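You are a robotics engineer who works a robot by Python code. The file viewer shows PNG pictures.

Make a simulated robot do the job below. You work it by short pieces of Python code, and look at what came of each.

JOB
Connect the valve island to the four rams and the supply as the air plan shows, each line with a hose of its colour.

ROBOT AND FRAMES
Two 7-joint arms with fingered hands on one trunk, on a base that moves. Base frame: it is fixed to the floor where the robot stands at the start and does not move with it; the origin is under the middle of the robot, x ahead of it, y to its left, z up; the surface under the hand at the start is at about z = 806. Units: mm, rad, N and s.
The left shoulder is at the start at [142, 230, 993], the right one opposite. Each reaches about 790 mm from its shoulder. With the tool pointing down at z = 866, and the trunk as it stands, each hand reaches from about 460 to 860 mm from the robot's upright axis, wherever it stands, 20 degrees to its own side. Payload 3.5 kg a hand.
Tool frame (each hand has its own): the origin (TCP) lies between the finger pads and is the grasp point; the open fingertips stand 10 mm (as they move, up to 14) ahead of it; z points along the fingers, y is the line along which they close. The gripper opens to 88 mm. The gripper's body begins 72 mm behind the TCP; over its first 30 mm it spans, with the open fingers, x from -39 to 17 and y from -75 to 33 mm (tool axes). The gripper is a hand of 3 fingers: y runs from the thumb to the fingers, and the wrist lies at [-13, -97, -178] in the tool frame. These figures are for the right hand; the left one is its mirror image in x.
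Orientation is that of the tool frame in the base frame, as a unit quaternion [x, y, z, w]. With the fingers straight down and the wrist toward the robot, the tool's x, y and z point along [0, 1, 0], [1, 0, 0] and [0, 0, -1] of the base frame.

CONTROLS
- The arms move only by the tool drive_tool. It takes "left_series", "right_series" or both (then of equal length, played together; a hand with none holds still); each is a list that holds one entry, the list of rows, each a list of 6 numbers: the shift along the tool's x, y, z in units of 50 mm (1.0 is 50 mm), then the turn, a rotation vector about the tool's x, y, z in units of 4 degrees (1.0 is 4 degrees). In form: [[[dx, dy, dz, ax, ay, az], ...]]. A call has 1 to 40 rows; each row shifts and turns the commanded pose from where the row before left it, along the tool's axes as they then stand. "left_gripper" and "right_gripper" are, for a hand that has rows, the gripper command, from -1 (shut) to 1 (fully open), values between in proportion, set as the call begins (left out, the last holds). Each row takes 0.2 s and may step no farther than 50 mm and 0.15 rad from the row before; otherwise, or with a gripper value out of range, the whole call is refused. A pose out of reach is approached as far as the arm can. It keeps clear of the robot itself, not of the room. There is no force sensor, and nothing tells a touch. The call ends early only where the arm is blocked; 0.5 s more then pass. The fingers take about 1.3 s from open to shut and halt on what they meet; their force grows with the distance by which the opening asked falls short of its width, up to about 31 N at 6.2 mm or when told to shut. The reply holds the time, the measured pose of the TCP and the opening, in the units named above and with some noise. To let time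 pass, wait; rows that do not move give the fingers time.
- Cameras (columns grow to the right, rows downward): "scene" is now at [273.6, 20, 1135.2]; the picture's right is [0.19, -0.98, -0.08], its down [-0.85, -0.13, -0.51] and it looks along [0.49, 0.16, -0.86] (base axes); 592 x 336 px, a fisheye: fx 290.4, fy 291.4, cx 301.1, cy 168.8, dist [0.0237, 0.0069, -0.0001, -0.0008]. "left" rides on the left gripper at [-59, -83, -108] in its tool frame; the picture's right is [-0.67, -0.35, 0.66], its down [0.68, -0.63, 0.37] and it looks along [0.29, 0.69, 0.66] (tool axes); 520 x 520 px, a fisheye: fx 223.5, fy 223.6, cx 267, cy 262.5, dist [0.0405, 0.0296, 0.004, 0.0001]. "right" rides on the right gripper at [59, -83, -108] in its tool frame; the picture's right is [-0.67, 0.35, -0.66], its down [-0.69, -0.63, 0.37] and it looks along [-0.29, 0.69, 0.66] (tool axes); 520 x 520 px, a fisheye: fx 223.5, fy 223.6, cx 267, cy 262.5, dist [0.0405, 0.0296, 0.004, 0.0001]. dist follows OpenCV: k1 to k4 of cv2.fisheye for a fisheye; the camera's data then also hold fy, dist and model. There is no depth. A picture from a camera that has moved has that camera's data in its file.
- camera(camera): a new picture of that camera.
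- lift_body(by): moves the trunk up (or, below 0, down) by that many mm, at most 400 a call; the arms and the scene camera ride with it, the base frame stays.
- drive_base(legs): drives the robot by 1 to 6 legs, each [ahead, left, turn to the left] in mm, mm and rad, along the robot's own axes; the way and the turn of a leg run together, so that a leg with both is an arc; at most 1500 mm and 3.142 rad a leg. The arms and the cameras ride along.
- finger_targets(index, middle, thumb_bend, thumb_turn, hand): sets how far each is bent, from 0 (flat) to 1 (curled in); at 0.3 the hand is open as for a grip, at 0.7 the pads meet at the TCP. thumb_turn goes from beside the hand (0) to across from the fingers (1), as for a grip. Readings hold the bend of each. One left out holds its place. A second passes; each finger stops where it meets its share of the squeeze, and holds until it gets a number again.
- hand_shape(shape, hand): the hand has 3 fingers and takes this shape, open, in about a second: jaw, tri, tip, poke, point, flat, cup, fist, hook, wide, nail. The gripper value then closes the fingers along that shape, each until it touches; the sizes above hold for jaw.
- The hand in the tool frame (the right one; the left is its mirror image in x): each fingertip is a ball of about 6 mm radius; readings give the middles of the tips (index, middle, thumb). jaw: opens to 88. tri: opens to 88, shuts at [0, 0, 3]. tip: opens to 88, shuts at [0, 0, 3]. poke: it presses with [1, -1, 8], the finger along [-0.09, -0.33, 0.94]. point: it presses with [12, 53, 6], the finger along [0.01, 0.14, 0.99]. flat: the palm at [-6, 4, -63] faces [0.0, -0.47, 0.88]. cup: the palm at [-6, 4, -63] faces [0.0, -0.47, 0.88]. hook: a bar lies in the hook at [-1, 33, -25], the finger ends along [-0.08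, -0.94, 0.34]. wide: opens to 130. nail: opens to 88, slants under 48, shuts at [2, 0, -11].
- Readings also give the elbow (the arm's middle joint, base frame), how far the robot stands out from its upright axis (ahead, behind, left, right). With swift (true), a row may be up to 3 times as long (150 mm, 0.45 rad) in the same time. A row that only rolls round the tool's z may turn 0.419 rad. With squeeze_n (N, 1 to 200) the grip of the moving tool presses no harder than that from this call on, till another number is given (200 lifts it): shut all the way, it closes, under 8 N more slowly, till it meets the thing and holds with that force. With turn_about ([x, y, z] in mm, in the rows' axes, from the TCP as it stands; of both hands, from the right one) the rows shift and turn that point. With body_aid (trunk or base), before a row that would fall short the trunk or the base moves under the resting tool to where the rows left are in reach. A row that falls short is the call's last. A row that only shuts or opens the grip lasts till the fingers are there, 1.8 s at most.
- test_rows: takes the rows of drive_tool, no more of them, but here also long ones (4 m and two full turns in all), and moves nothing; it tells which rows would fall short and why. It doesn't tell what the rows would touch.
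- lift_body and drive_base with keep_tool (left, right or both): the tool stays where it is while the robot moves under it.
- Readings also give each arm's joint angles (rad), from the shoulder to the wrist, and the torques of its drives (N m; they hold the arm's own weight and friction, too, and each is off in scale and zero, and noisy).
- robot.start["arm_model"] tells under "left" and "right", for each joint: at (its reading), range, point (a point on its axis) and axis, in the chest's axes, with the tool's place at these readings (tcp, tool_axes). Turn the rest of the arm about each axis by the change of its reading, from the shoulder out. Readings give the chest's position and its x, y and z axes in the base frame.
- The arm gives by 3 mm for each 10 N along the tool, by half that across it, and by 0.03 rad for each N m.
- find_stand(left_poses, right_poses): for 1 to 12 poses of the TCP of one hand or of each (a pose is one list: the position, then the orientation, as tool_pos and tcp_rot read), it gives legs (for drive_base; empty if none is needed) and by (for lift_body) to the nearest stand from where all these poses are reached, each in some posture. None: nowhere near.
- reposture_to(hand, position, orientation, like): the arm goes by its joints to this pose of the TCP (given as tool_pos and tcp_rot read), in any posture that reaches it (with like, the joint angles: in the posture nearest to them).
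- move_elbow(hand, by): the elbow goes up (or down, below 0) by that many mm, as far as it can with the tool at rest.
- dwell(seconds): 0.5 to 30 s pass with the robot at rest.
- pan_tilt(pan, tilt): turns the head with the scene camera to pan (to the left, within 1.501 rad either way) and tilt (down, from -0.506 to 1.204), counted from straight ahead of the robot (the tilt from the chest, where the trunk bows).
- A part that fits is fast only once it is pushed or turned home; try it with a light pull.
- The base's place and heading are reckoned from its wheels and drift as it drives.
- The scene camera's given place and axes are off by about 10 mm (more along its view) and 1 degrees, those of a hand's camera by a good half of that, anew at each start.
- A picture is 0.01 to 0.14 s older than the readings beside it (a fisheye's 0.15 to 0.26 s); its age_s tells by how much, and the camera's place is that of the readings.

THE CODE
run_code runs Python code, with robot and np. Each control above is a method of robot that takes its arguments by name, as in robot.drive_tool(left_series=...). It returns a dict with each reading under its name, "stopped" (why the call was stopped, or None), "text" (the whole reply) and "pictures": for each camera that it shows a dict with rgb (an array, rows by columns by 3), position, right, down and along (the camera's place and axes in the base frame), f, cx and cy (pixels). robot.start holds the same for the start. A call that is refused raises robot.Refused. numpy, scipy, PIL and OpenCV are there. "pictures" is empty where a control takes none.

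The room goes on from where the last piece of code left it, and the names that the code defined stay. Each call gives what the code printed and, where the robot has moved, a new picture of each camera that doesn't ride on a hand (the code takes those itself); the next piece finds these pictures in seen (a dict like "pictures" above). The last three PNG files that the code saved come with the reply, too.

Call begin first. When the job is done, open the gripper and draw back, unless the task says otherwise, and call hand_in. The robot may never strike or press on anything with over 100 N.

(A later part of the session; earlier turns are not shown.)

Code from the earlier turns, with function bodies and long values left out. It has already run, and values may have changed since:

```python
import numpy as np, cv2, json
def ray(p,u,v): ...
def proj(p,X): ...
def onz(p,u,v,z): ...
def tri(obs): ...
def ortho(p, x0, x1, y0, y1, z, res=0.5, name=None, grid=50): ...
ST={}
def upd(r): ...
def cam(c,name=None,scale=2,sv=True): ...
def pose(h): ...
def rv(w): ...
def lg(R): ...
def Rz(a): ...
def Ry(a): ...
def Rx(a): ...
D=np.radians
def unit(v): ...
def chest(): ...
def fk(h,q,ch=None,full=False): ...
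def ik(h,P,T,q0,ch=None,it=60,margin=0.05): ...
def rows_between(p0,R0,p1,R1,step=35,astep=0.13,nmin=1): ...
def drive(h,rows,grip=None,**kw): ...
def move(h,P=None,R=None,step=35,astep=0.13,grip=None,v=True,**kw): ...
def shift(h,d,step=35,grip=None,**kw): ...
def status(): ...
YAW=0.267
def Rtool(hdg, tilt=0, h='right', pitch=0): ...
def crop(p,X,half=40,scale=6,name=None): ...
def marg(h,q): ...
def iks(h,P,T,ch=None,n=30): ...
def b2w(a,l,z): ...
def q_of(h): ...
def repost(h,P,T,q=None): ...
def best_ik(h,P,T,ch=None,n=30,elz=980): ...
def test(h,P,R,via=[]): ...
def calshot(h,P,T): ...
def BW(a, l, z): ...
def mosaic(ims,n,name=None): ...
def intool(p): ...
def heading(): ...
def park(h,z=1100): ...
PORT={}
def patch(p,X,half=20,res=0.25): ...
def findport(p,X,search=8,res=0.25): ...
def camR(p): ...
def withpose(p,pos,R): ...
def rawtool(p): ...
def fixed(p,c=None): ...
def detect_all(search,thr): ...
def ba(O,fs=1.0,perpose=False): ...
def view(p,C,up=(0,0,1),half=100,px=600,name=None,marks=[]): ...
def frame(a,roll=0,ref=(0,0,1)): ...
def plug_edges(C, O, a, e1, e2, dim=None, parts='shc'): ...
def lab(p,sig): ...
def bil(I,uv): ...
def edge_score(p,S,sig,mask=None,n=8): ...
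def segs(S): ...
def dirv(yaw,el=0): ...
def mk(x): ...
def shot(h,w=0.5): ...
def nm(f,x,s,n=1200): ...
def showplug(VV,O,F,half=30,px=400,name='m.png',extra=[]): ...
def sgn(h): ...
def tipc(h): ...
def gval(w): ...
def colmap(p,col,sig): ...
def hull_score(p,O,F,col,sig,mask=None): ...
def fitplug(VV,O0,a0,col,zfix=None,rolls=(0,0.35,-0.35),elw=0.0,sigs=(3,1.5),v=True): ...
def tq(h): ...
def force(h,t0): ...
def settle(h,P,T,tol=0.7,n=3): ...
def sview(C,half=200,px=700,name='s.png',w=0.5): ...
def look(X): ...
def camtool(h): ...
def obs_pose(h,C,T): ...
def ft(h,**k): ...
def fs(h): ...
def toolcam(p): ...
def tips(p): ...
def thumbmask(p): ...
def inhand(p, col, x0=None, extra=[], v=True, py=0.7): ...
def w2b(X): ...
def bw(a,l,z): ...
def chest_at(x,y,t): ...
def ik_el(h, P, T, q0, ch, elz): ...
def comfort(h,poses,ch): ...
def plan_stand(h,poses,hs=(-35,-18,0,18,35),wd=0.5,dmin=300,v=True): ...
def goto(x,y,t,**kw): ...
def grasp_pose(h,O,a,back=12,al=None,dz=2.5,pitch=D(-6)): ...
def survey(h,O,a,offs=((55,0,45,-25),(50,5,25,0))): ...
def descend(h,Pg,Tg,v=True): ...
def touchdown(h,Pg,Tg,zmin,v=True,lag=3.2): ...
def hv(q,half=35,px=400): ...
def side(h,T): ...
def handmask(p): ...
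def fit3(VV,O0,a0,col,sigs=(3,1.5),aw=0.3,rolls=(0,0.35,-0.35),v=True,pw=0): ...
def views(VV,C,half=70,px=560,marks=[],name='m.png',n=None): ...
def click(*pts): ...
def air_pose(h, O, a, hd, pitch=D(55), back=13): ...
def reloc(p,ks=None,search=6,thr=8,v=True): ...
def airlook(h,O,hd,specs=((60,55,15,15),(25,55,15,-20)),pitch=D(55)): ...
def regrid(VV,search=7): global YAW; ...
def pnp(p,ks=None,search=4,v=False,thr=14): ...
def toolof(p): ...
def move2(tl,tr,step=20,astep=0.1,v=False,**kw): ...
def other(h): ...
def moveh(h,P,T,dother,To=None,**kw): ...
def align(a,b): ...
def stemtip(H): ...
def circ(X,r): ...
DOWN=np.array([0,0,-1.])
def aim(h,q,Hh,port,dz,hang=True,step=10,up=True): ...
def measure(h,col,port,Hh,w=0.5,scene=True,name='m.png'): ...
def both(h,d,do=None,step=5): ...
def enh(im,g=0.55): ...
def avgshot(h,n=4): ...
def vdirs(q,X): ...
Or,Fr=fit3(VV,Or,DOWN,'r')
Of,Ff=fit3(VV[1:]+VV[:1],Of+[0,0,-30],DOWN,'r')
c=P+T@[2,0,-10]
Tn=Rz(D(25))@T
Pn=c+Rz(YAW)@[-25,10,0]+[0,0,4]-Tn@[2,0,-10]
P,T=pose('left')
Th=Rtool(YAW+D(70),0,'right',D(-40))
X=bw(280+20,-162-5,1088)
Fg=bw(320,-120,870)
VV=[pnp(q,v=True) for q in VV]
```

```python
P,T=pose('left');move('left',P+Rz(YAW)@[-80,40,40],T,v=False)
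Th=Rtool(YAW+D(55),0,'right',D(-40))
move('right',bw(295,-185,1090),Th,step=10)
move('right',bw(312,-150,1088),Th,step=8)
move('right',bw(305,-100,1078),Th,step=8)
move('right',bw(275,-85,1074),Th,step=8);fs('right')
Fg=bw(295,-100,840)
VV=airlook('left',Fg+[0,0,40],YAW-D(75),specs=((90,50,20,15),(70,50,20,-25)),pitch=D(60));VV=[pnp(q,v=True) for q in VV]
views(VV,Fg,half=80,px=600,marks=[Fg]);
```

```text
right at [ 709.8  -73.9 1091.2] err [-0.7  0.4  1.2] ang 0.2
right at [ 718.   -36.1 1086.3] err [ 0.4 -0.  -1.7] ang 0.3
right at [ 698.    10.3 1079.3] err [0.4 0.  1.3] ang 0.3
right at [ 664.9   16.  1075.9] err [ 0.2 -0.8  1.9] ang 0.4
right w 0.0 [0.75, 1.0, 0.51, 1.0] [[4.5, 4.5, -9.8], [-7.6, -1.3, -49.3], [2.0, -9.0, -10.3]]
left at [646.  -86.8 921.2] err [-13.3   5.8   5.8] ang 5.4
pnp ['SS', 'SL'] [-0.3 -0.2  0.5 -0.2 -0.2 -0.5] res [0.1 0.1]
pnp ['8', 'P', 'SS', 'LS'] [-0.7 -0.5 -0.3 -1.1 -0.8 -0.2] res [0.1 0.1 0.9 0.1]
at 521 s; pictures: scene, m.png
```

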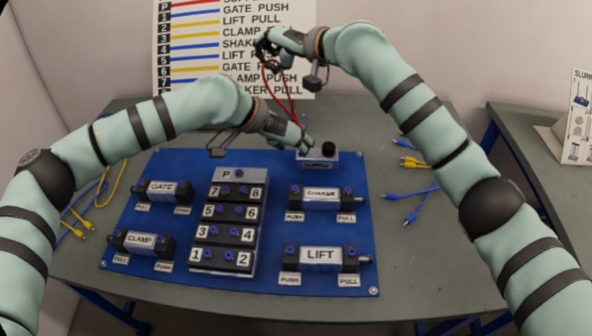

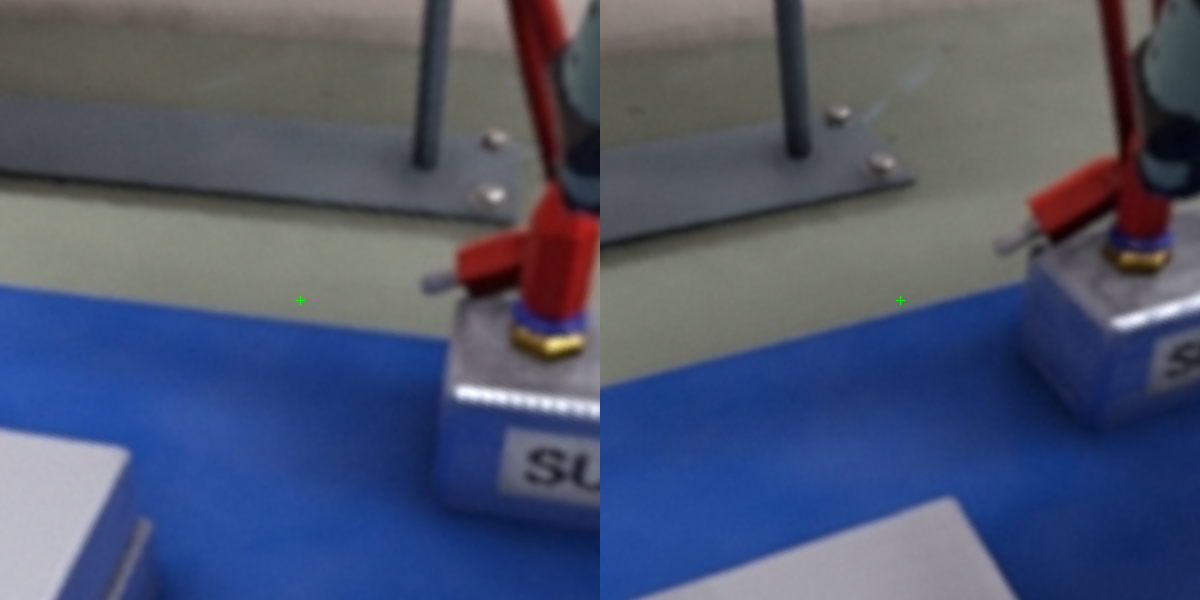

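```python
move('left',bw(130,-60,1000),Rtool(YAW-D(45),D(-20),'left',D(-35)),v=True);l=pnp(shot('left'),v=True);s=fixed(cam('scene'))
views([l,s],bw(285,-130,970),half=150,px=750);status()
```

```text
left at [518.7   3.8 997.8] err [ 0.5  1.4 -2.2] ang 0.5
pnp ['5', '6', '7', '8', 'P', 'GS', 'SS'] [-0.9 -0.7  1.1 -0.3 -0.5  0.1] res [0.1 0.1 0.1 0.1 0.1 0.1 0.1]
clock 524.0; robot x, y, heading [34.3, -260.8, 0.269]; chest position [63.0, -255.2, 1118.7]; trunk travel left (down, up) [-198.0, 257.0]; stands out [699.0, 260.0, 543.0, 306.0]; 
left [518.6, 3.6, 997.9] [0.785, 0.52, 0.291, 0.17] w 29.1 q [0.867, 1.103, -0.641, 2.295, 0.668, -1.038, 0.972] el [153.6, 254.1, 1024.8]
right [664.3, 15.2, 1075.3] [0.158, 0.927, 0.335, 0.055] w 0.0 q [1.386, 0.288, -0.48, 1.143, 1.36, -0.848, -0.044] el [459.6, -386.6, 1037.5]
at 524 s; pictures: scene, m.png
```

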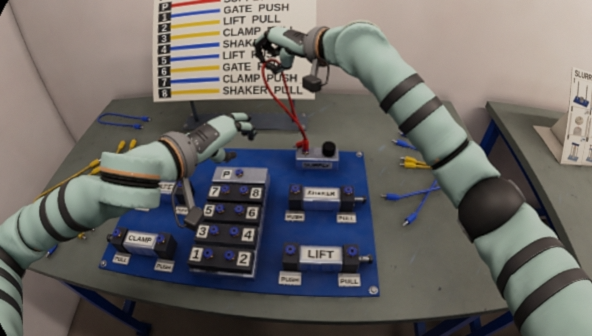

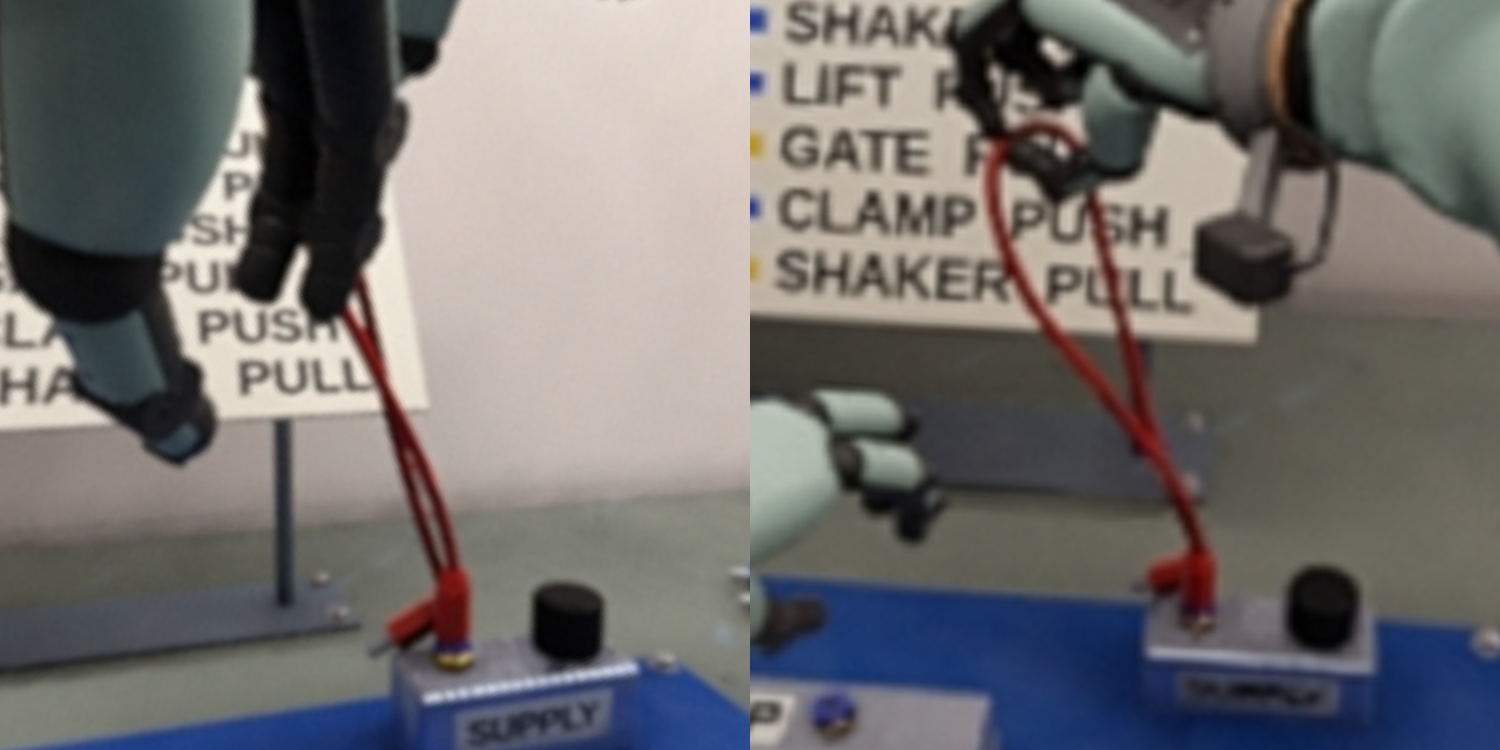

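```python
move('left',bw(60,20,1020),Rtool(YAW-D(25),D(0),'left',D(-35)),v=False)
ims=[]
def snap(C,half=150,px=500):
    s=shot('scene');ims.append(view(s,C,half=half,px=px))
C=bw(260,-110,980)
drive('right',[[0]*6],-0.7);fs('right');snap(C)
P,T=pose('right');move('right',P+[0,0,15],Rz(D(10))@T,step=6);drive('right',[[0]*6],-1);fs('right');snap(C)
r1=cam('right');ims.append(hv(fixed(r1),45,500))
mosaic(ims,3,'m.png');
```

```text
right w 13.4 [0.72, 0.93, 0.5, 1.0] [[2.5, 12.7, -9.6], [-7.5, -3.1, -40.1], [2.5, -12.8, -10.5]]
right at [ 666.5   15.5 1089.9] err [ 2.4  0.2 -0.6] ang 0.3
right w 0.0 [0.76, 0.94, 0.54, 1.0] [[2.8, 3.5, -10.9], [-7.2, -2.9, -41.8], [1.5, -5.6, -12.5]]
at 530 s; pictures: scene, m.png
```

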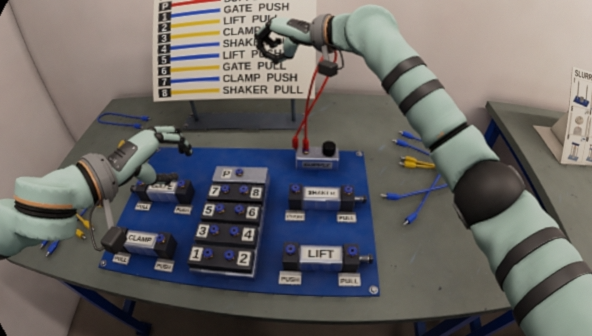

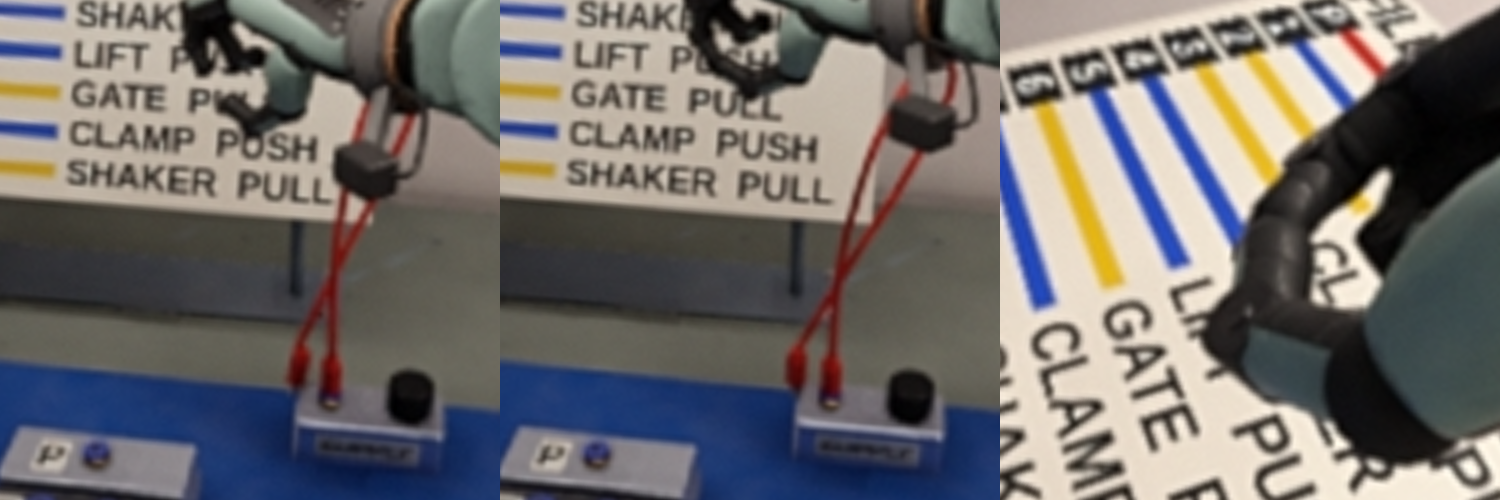

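```python
P,T=pose('right');move('right',P+Rz(YAW)@[-70,0,30],T,step=12,v=False)
move('right',bw(80,-330,1100),Rtool(YAW+D(35),0,'right',D(-30)),v=False)
s=shot('scene',2);l=pnp(fixed(cam('left')));r=pnp(fixed(cam('right')))
views([l,s,r],bw(285,-170,950),half=190,px=600);
```

```text
at 536 s; pictures: scene, m.png
```

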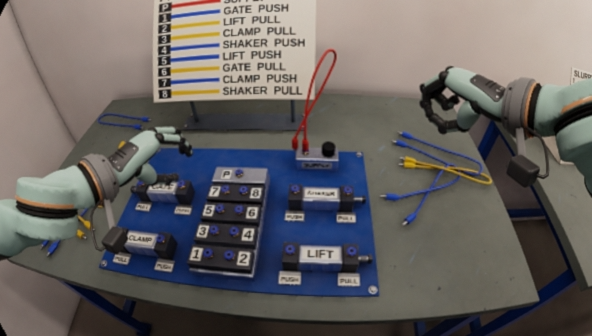

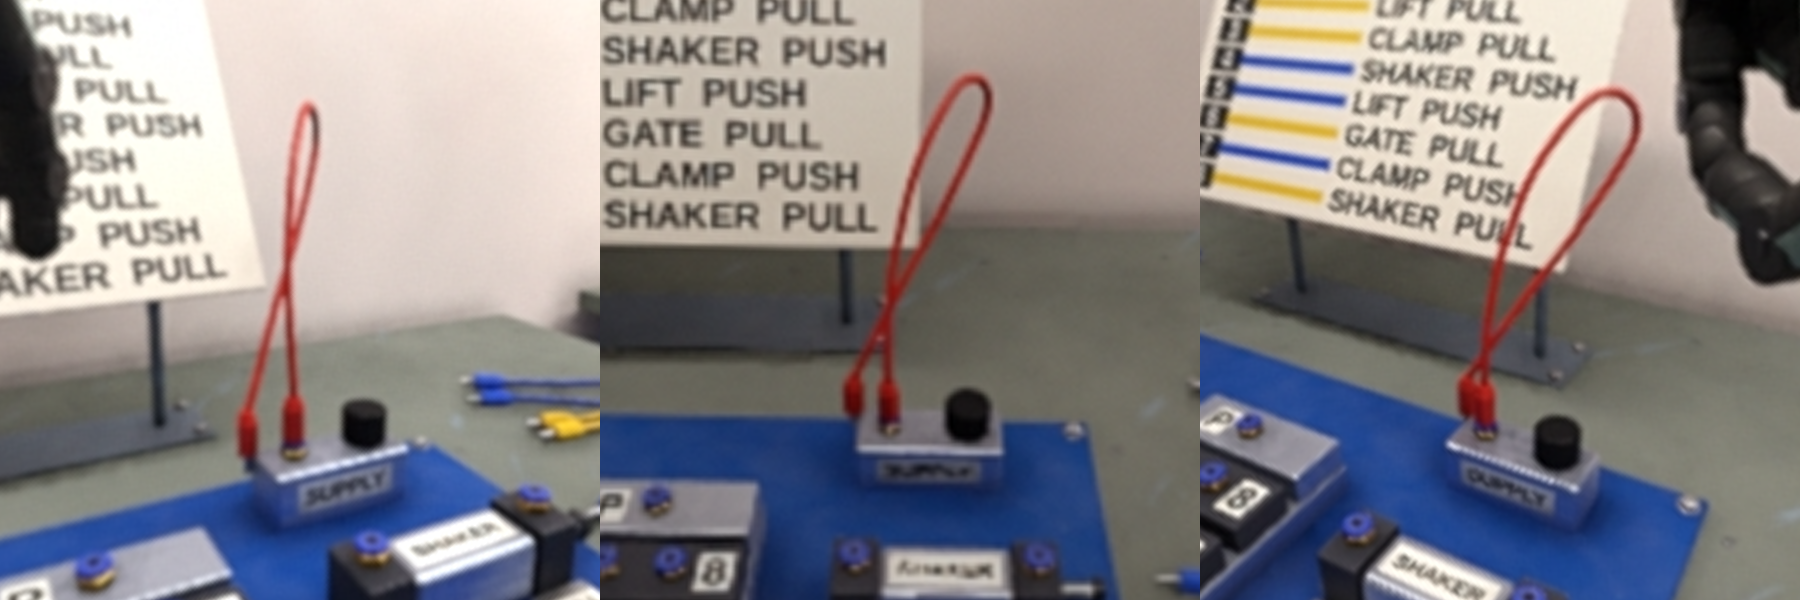

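```python
def observer(h,X,az,el=D(25),dist=190,roll=0,u=(0.25,0.25,0.93)):
    s=sgn(h);u=unit(np.array(u)*[s,1,1]);d=dirv(az,-el)
    up_t=np.array([0,1.,0]);up_t=unit(up_t-(up_t@u)*u);up_w=np.array([0,0,1.]);up_w=unit(up_w-(up_w@d)*d)
    T=rv(d*roll*s)@np.stack([d,up_w,np.cross(d,up_w)],1)@np.stack([u,up_t,np.cross(u,up_t)],1).T
    return np.array(X,float)-dist*d-T@camtool(h)[0],T
Fc=click((247,455),(853,413),(1468,415))
Po,To=observer('right',Fc+[0,0,10],YAW+D(25),D(30),200);print(Po,w2b(Po),test('right',Po,To)['text'])
move('right',Po,To)
VV=airlook('left',Fc+[0,0,15],YAW-D(115),specs=((90,10,25,20),(75,0,25,-15)),pitch=D(55));VV=[pnp(q,v=True) for q in VV]
r=pnp(fixed(cam('right')),v=True)
Of,Ff=fit3(VV+[r],Fc,DOWN,'r');print(w2b(Of));showplug(VV+[r],Of,Ff,half=45);status()
```

```text
click [699.4 -27.7 843.5] [0.5 0.2 0.3]
[ 720.9 -125.3  959.7] [ 291.5 -236.9    0. ] every row is in reach
right fingertips at the last pose, as now bent (base frame): [[714.0, -123.0, 970.0], [691.0, -144.0, 994.0], [710.0, -129.0, 965.0]]
right at [ 721.  -123.4  961.6] err [0.1 1.9 1.9] ang 0.1
pnp ['8', 'P', 'SS'] [-1.7 -0.7 -0.5 -0.3 -0.4 -0.8] res [0.1 0.1 0.2]
pnp ['4', '5', '6', '7', '8', 'P'] [-0.4 -1.4  1.4 -0.2 -0.5  2.1] res [0.1 0.2 0.2 0.3 0.2 0.3]
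pnp: few 0
fit3 [701.1 -28.5 846.1] a [0.02, 0.0, -1.0] score 31.0
[ 298.1 -138.3    0. ]
clock 543.1; robot x, y, heading [34.3, -260.8, 0.269]; chest position [63.8, -255.7, 1119.5]; trunk travel left (down, up) [-198.0, 257.0]; stands out [705.0, 260.0, 409.0, 369.0]; 
left [627.4, 4.9, 897.2] [0.932, -0.204, 0.293, 0.063] w 29.1 q [1.368, 0.695, -0.979, 0.941, 2.534, -1.485, -1.714] el [295.9, 156.8, 1062.8]
right [721.7, -125.9, 961.1] [0.429, 0.809, 0.297, 0.27] w 0.0 q [0.956, 0.394, -0.578, 1.564, 0.038, -0.922, 0.962] el [412.5, -466.3, 933.4]
at 543 s; pictures: scene, m.png
```

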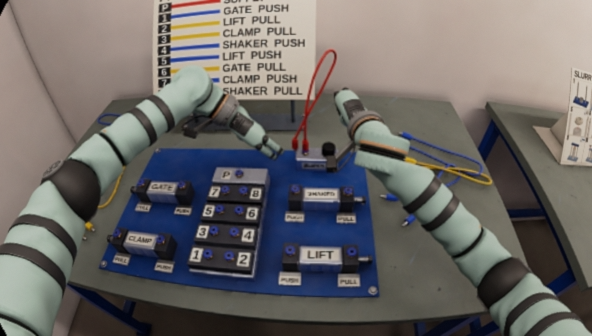

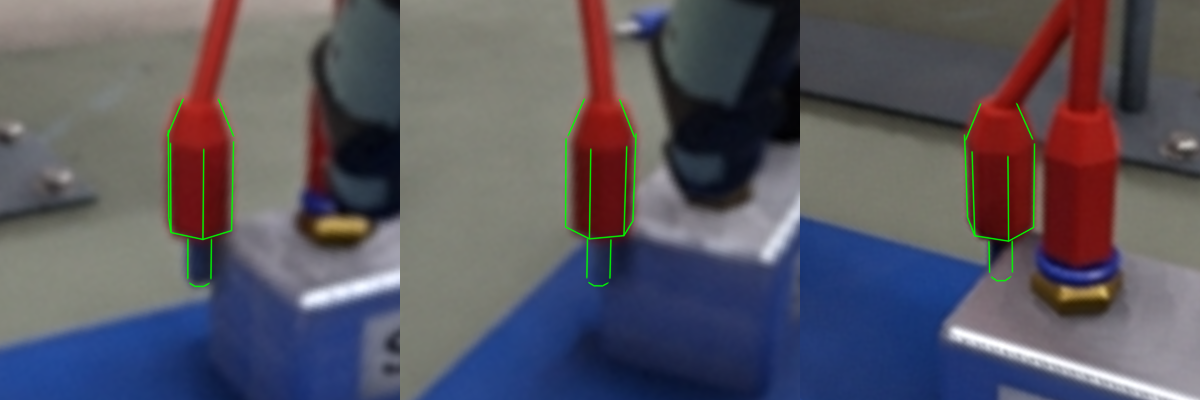

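```python
def here(h,w=0.5,v=False):
    q=pnp(shot(h,w),v=v);return q,toolof(q)[0]
def tipmarks(h,q):
    P,T=toolof(q);return [P+T@t for t in tips(q)]
Pg,Tg=air_pose('left',Of,DOWN,YAW-D(125),pitch=D(50),back=13);sv=side('left',Tg);Pg=Pg-2.5*Tg[:,1]
print(test('left',Pg,Tg,[(Pg+50*sv+[0,0,15],Tg)])['text'].split('\n')[0])
move('left',Pg+50*sv+[0,0,15],Tg,grip=-0.47,v=False);fs('left')
move('left',Pg+18*sv+[0,0,3],Tg,step=10,v=False)
q,P=here('left',v=True);shift('left',Pg-P,step=6)
q,P=here('left',v=True);print(P-Pg);r=fixed(cam('right'))
showplug([q,r],Of,Ff,half=35,px=550,extra=tipmarks('left',q));status()
```

```text
left hand would fall short: row 3 (row 3: the arm is stretched; short by 12.0 mm and 0.0 rad; the last pose is in reach with the trunk moved by -100.0 mm; with body_aid the robot looks for a place from which the rows are in reach)
left w 23.4 [0.59, 0.59, 0.6, 1.0] [[-7.0, 18.0, 2.8], [7.4, 16.7, 3.3], [0.3, -15.8, 1.7]]
pnp: few 1
pnp: few 1
[-9.9  4.7  1.1]
clock 547.8; robot x, y, heading [34.3, -260.8, 0.269]; chest position [62.7, -255.7, 1120.4]; trunk travel left (down, up) [-198.0, 257.0]; stands out [717.0, 260.0, 302.0, 368.0]; 
left [690.3, -20.8, 862.4] [0.926, -0.161, 0.337, 0.061] w 25.3 q [1.518, 0.283, -0.829, 0.134, 2.492, -1.545, -2.075] el [347.9, 36.5, 1069.9]
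right [721.3, -123.8, 961.2] [0.429, 0.808, 0.298, 0.272] w 0.0 q [0.958, 0.394, -0.578, 1.564, 0.04, -0.923, 0.962] el [414.6, -466.3, 934.4]
at 548 s; pictures: scene, m.png
```

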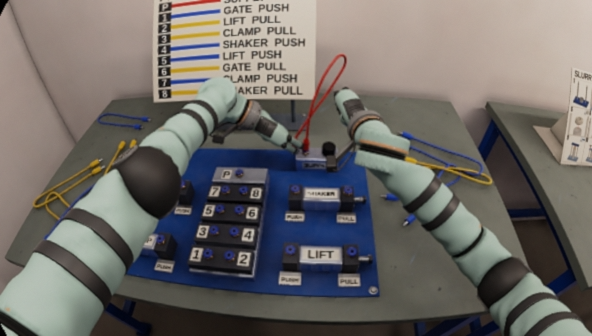

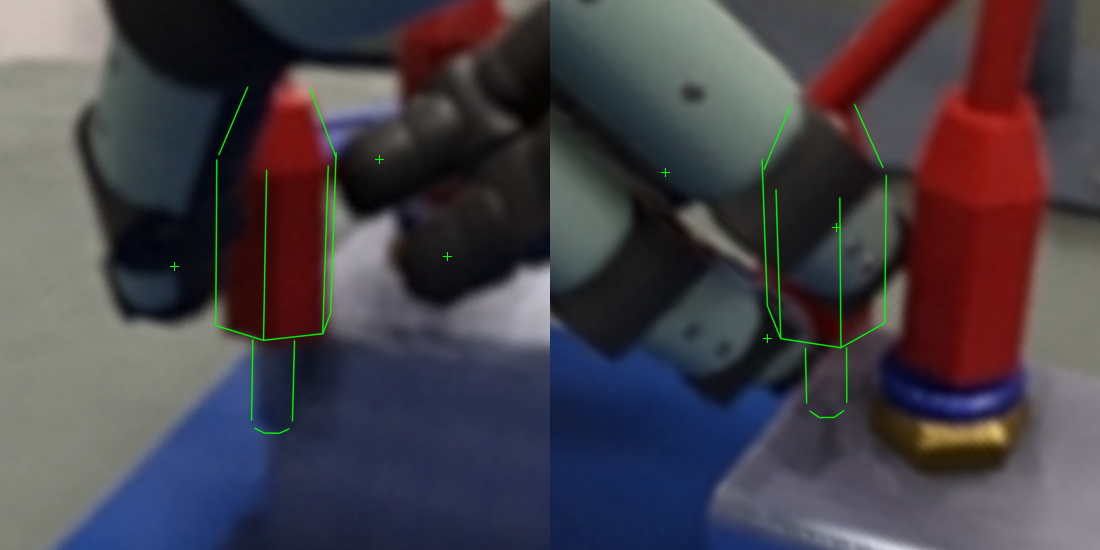

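```python
move('left',Pg+50*sv+[0,0,15],Tg,step=12,v=False)
upd(robot.lift_body(by=-80,keep_tool='both'));status()
move('left',Pg+50*sv+[0,0,15],Tg,v=False)
print(test('left',Pg,Tg)['text'].split('\n')[0])
q,P=here('left',v=True);r=fixed(cam('right'))
Of2,Ff2=fit3(VV+[q,r],Of,DOWN,'r',sigs=(1.5,))
move('left',Pg+18*sv+[0,0,3],Tg,step=10,v=False)
q,P=here('left',v=True);shift('left',Pg-P,step=6)
q,P=here('left',v=True);print(P-Pg);r=fixed(cam('right'))
showplug([q,r],Of,Ff,half=35,px=550,extra=tipmarks('left',q));
```

```text
STOPPED: the arm was blocked; the commanded pose is now the measured one
clock 551.4; robot x, y, heading [34.3, -260.8, 0.269]; chest position [95.7, -246.4, 1036.6]; trunk travel left (down, up) [-123.0, 332.0]; stands out [705.0, 260.0, 448.0, 366.0]; 
left [651.4, -10.9, 877.5] [0.925, -0.16, 0.34, 0.057] w 25.2 q [1.471, 0.867, -0.915, 1.283, 2.402, -1.274, -1.531] el [306.9, 197.3, 994.3]
right [723.3, -126.3, 962.6] [0.43, 0.808, 0.298, 0.271] w 0.0 q [1.136, 0.449, -0.469, 1.796, 0.305, -1.244, 0.904] el [463.3, -453.8, 866.1]
every row is in reach
pnp ['8', 'P'] [-1.1 -0.8  0.1  0.3 -0.   0.3] res [0.1 0.1]
fit3 [700.9 -29.1 846. ] a [0.02, -0.01, -1.0] score 27.5
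pnp: few 1
pnp: few 0
[-3.3  5.1  0.1]
at 556 s; pictures: scene, m.png
```

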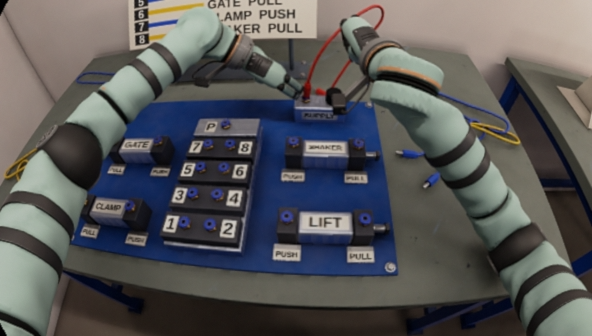

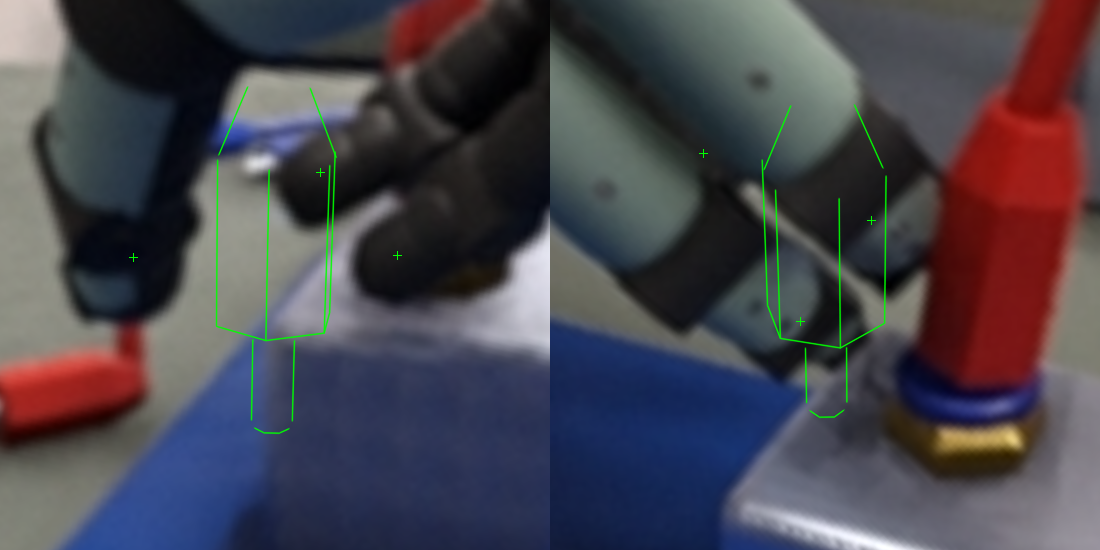

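```python
shift('left',45*sv+[0,0,25],step=10)
upd(robot.move_elbow(hand='right',by=120));status()
shift('right',Rz(YAW)@[-150,-60,70],step=20)
move('left',bw(150,-20,1000),Rtool(YAW-D(50),0,'left',D(-10)),v=False)
upd(robot.lift_body(by=60));status()
look(bw(290,-220,860));s=shot('scene',1);l=pnp(fixed(cam('left')));r=pnp(fixed(cam('right')))
views([l,s,r],bw(310,-220,880),half=190,px=600);
```

```text
clock 560.0; robot x, y, heading [34.3, -260.8, 0.269]; chest position [96.4, -247.4, 1036.2]; trunk travel left (down, up) [-123.0, 332.0]; stands out [705.0, 260.0, 441.0, 426.0]; 
left [656.9, -10.7, 885.5] [0.927, -0.159, 0.335, 0.059] w 25.1 q [1.487, 0.841, -0.888, 1.234, 2.41, -1.326, -1.51] el [312.4, 190.9, 996.7]
right [722.4, -125.6, 963.4] [0.43, 0.808, 0.299, 0.271] w 0.0 q [1.471, 0.822, -1.019, 1.813, 0.386, -1.246, 1.513] el [507.2, -508.8, 985.6]
clock 566.8; robot x, y, heading [34.3, -260.8, 0.269]; chest position [68.5, -253.5, 1102.5]; trunk travel left (down, up) [-183.0, 272.0]; stands out [594.0, 260.0, 536.0, 456.0]; 
left [526.9, 46.7, 1058.6] [0.883, 0.463, 0.038, 0.073] w 25.1 q [1.459, 1.299, -0.857, 1.815, 2.047, -1.196, 0.333] el [185.5, 259.3, 1139.9]
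right [593.4, -222.3, 1090.9] [0.429, 0.81, 0.296, 0.27] w 0.0 q [1.014, 0.723, -0.424, 2.339, 0.705, -1.717, 1.194] el [439.5, -550.0, 969.2]
at 569 s; pictures: scene, m.png
```

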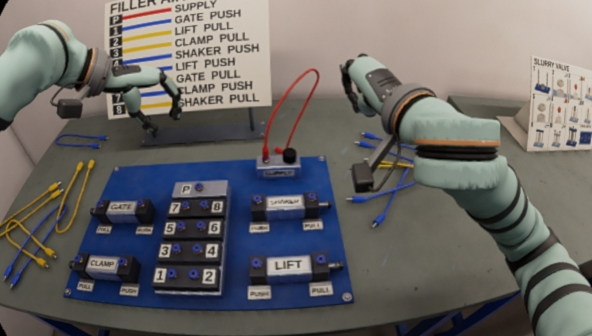

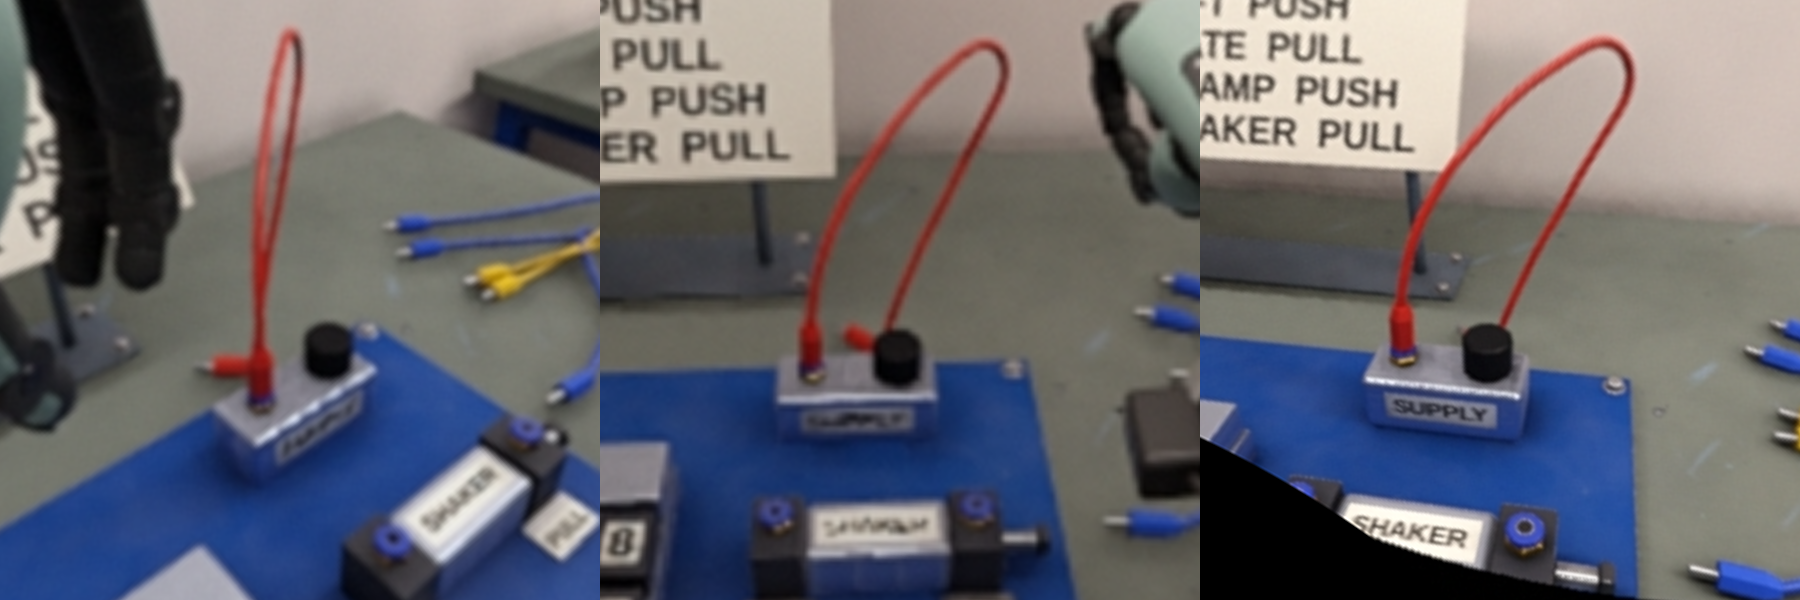

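```python
Ap=click((291,33),(990,44),(1612,42));print(w2b(Ap))
A2=click((283,110),(945,130),(1560,122));print(w2b(A2))
Fj=click((255,368),(885,345));print(w2b(Fj))
b=bw(-395,-280,0)
Th=Rtool(YAW+D(25),0,'right',D(-40))
print(comfort('right',[(Ap,Th)],chest_at(b[0],b[1],YAW)))
```

```text
click [ 818.8 -139.9 1020.1] [0.5 0.7 1.1]
[ 382.  -276.9    0. ]
click [ 786.9 -120.2  979.9] [1.9 2.  0.4]
[ 356.5 -249.5    0. ]
click [769.9 -85.  804.6] [1.  0.9]
[ 349.5 -211.     0. ]
(np.float64(0.5035448117504523), [array([ 1.9,  0.6, -1.8,  1. ,  0.4, -0.4,  1.9])])
at 569 s; pictures: none, as the robot has not moved
```

```python
move('right',bw(150,-380,1110),Rtool(YAW+D(40),D(10),'right',D(-30)),v=False,grip=0.2)
goto(b[0],b[1],YAW);status()
Th=Rtool(YAW+D(45),D(15),'right',D(-30));c=bw(374,-268,1003);Ph=c-Th@[2,0,-10]
print(test('right',Ph,Th,[(Ph+[0,0,70],Th)])['text'].split('\n')[0])
move('right',Ph+[0,0,70],Th);fs('right')
r0=shot('right');move('right',Ph,Th,step=12)
r=shot('right');s=fixed(cam('scene'));l=fixed(cam('left'));regrid([l,r0])
views([l,s,r],c,half=70,px=550,marks=tipmarks('right',r)[::2]+[c]);status()
```

```text
base [71.6, -351.0, 0.271] want [70.45, -349.05, 0.27]
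clock 572.0; robot x, y, heading [71.6, -351.0, 0.271]; chest position [106.1, -344.4, 1102.9]; trunk travel left (down, up) [-182.0, 272.0]; stands out [594.0, 262.0, 533.0, 547.0]; 
left [564.6, -44.3, 1060.7] [0.883, 0.463, 0.04, 0.072] w 25.1 q [1.464, 1.302, -0.857, 1.819, 2.051, -1.197, 0.337] el [223.0, 173.3, 1142.8]
right [659.1, -392.4, 1108.4] [0.266, 0.925, 0.272, -0.006] w 51.5 q [0.96, 1.068, -0.084, 1.895, 1.885, -1.307, 0.469] el [457.7, -728.3, 1028.4]
right hand would fall short: row 7 (row 7: the arm is stretched; short by 21.0 mm and 0.017 rad; the last pose is in reach with the trunk moved by -50.0 mm; with body_aid the robot looks for a place from which the rows are in reach)
right at [ 801.9 -140.8 1068.8] err [ -8.7 -12.1   4.6] ang 0.8
right w 51.5 [0.51, 0.93, 0.38, 1.0] [[0.3, 31.7, -8.4], [-6.8, -3.0, -40.3], [0.6, -33.2, -9.1]]
right at [ 801.4 -139.1 1057.6] err [ -9.2 -10.4  63.4] ang 0.8
regrid [-0.1  0.6 -0.2] 10 res 0.06
clock 576.3; robot x, y, heading [71.5, -350.7, 0.271]; chest position [105.1, -340.5, 1102.8]; trunk travel left (down, up) [-182.0, 272.0]; stands out [793.0, 262.0, 537.0, 303.0]; 
left [562.7, -38.9, 1060.0] [0.883, 0.462, 0.04, 0.074] w 25.1 q [1.461, 1.304, -0.857, 1.822, 2.047, -1.194, 0.337] el [220.4, 174.7, 1141.6]
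right [802.2, -138.2, 1056.0] [0.218, 0.934, 0.278, -0.053] w 51.5 q [1.765, 0.26, -0.176, 0.216, 1.735, -1.122, -0.501] el [501.1, -431.5, 1133.7]
at 576 s; pictures: scene, m.png
```

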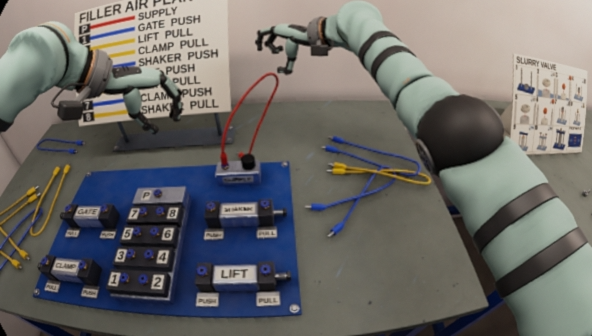

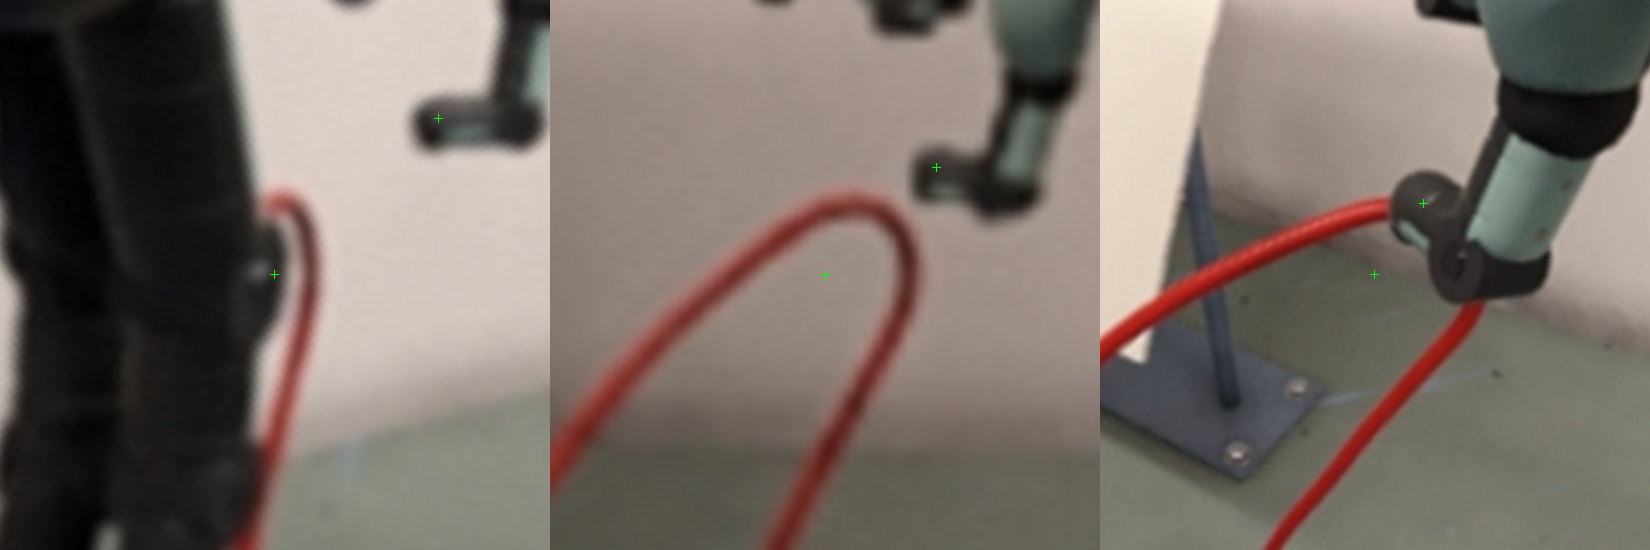

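```python
import re
class Short(Exception):pass
def check(**a):
    t=robot.test_rows(**{k:[v[0][:40]] for k,v in a.items()})['text']
    if 'fall short' in t:
        m=[float(x) for x in re.findall(r'short by ([\d.]+) mm',t)];r_=[float(x) for x in re.findall(r'and ([\d.]+) rad',t)]
        if not m or max(m)>2.5 or max(r_)>0.03:raise Short(t.split('\n')[0][:400])
def elbows():
    for h in('left','right'):
        if ST[h+'_elbow'][2]<925:print('LOW ELBOW',h,ST[h+'_elbow'])
def move(h,P=None,R=None,step=35,astep=0.13,grip=None,v=False,chk=True,**kw):
    p0,R0=pose(h)
    P=p0 if P is None else np.array(P,float);R=R0 if R is None else R
    rows=rows_between(p0,R0,P,R,step,astep)
    if chk:check(**{h+'_series':[rows]})
    r=drive(h,rows,grip,**kw)
    p,Rn=pose(h);ang=np.degrees(np.linalg.norm(lg(R.T@Rn)))
    if v or np.linalg.norm(p-P)>4.5 or ang>2:print(h,'at',p,'err',p-P,'ang %.1f'%ang)
    elbows()
    return r
Th=Rtool(YAW+D(30),D(10),'right',D(-45));Ph=c-Th@[2,0,-10]
move('right',Ph+Rz(YAW)@[-30,-20,70],Th,chk=False,v=True)
move('right',Ph+Rz(YAW)@[-8,-5,35],Th,step=12);move('right',Ph,Th,step=12)
r=shot('right');s=fixed(cam('scene'));l=fixed(cam('left'))
views([s,r],c,half=70,px=550,marks=tipmarks('right',r)[::2]+[c]);status()
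```

```text
right at [ 788.2 -156.8 1066.6] err [-2.1 -1.1  0.8] ang 0.2
clock 581.4; robot x, y, heading [71.5, -350.7, 0.271]; chest position [106.4, -340.8, 1102.4]; trunk travel left (down, up) [-182.0, 272.0]; stands out [800.0, 262.0, 537.0, 324.0]; 
left [562.5, -39.0, 1060.2] [0.883, 0.462, 0.04, 0.074] w 25.1 q [1.466, 1.306, -0.857, 1.822, 2.051, -1.197, 0.339] el [219.2, 174.5, 1142.6]
right [813.6, -128.7, 993.9] [0.318, 0.863, 0.386, 0.069] w 51.5 q [1.316, 0.332, -0.489, 0.942, 1.187, -0.459, -0.054] el [499.0, -490.6, 996.7]
at 581 s; pictures: scene, m.png
```

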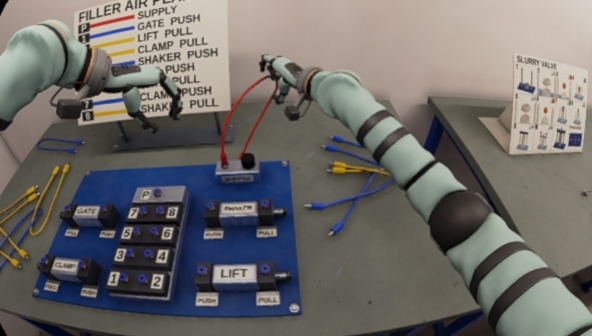

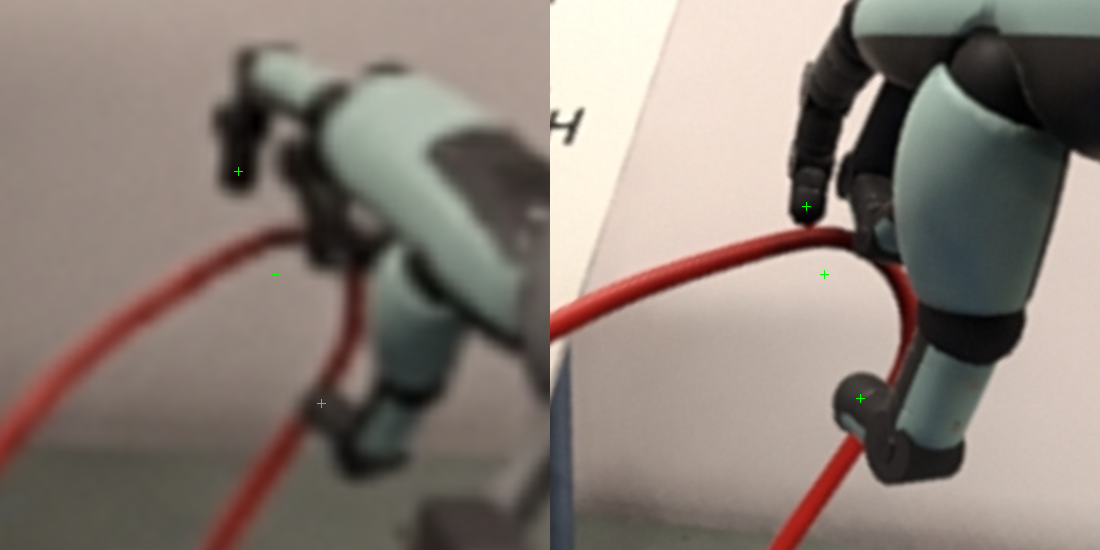

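```python
drive('right',[[0]*6],-1,squeeze_n=8);fs('right');ims=[];C=bw(320,-220,970)
r=shot('right');ims.append(hv(r,45,500))
move('right',bw(330,-215,1070),Th,step=10);snap(C,190)
move('right',bw(300,-200,1115),Rtool(YAW+D(10),D(0),'right',D(-45)),step=10);snap(C,190)
r=fixed(cam('right'));ims.append(hv(r,45,500))
mosaic(ims,4,'m.png');
```

```text
right w 0.3 [0.76, 0.93, 0.54, 1.0] [[4.0, 1.6, -10.7], [-6.8, -3.0, -40.3], [0.4, -7.6, -9.7]]
at 591 s; pictures: scene, m.png
```

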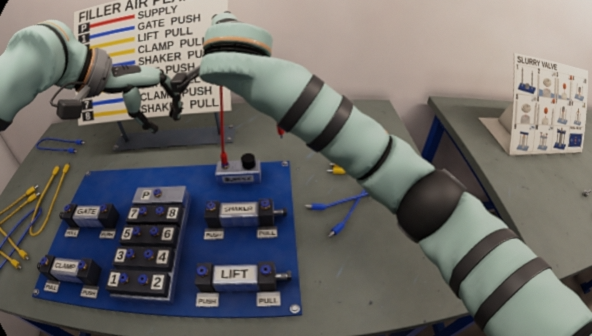

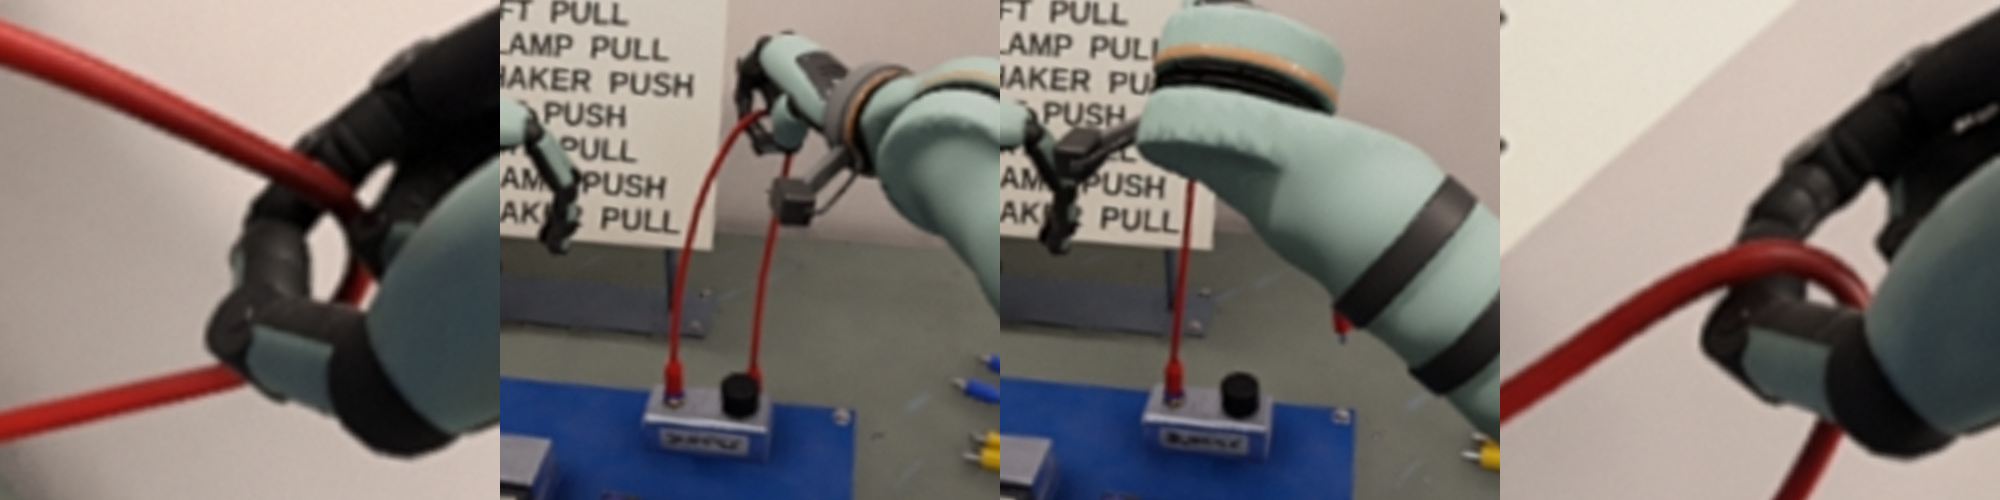

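```python
move('left',bw(60,-60,1000),Rtool(YAW-D(40),D(-15),'left',D(-15)))
move('right',bw(262,-200,1122),Rtool(YAW+D(0),D(0),'right',D(-45)),step=10)
move('left',bw(100,-230,960),Rtool(YAW-D(45),D(-25),'left',D(-10)))
l=pnp(shot('left',1),v=True);s=fixed(cam('scene'))
views([l,s],bw(260,-290,950),half=150,px=650);status()
```

```text
pnp ['6', '8', 'SS', 'SL', 'LS', 'LL'] [-0.   1.1  0.  -1.5  0.1  0.6] res [0.1 0.1 0.3 0.3 0.1 0.1]
clock 599.6; robot x, y, heading [71.5, -350.7, 0.271]; chest position [105.3, -340.5, 1103.7]; trunk travel left (down, up) [-182.0, 272.0]; stands out [665.0, 262.0, 441.0, 308.0]; 
left [536.5, -170.9, 959.1] [0.83, 0.507, 0.23, -0.035] w 25.1 q [1.459, 0.887, -1.11, 2.262, 1.157, -1.717, 1.321] el [315.4, 109.7, 1086.5]
right [682.1, -99.2, 1123.5] [0.56, 0.737, 0.303, 0.228] w 0.3 q [1.496, 0.112, -0.621, 1.449, 0.309, -1.766, 1.485] el [477.9, -408.2, 1035.7]
at 600 s; pictures: scene, m.png
```

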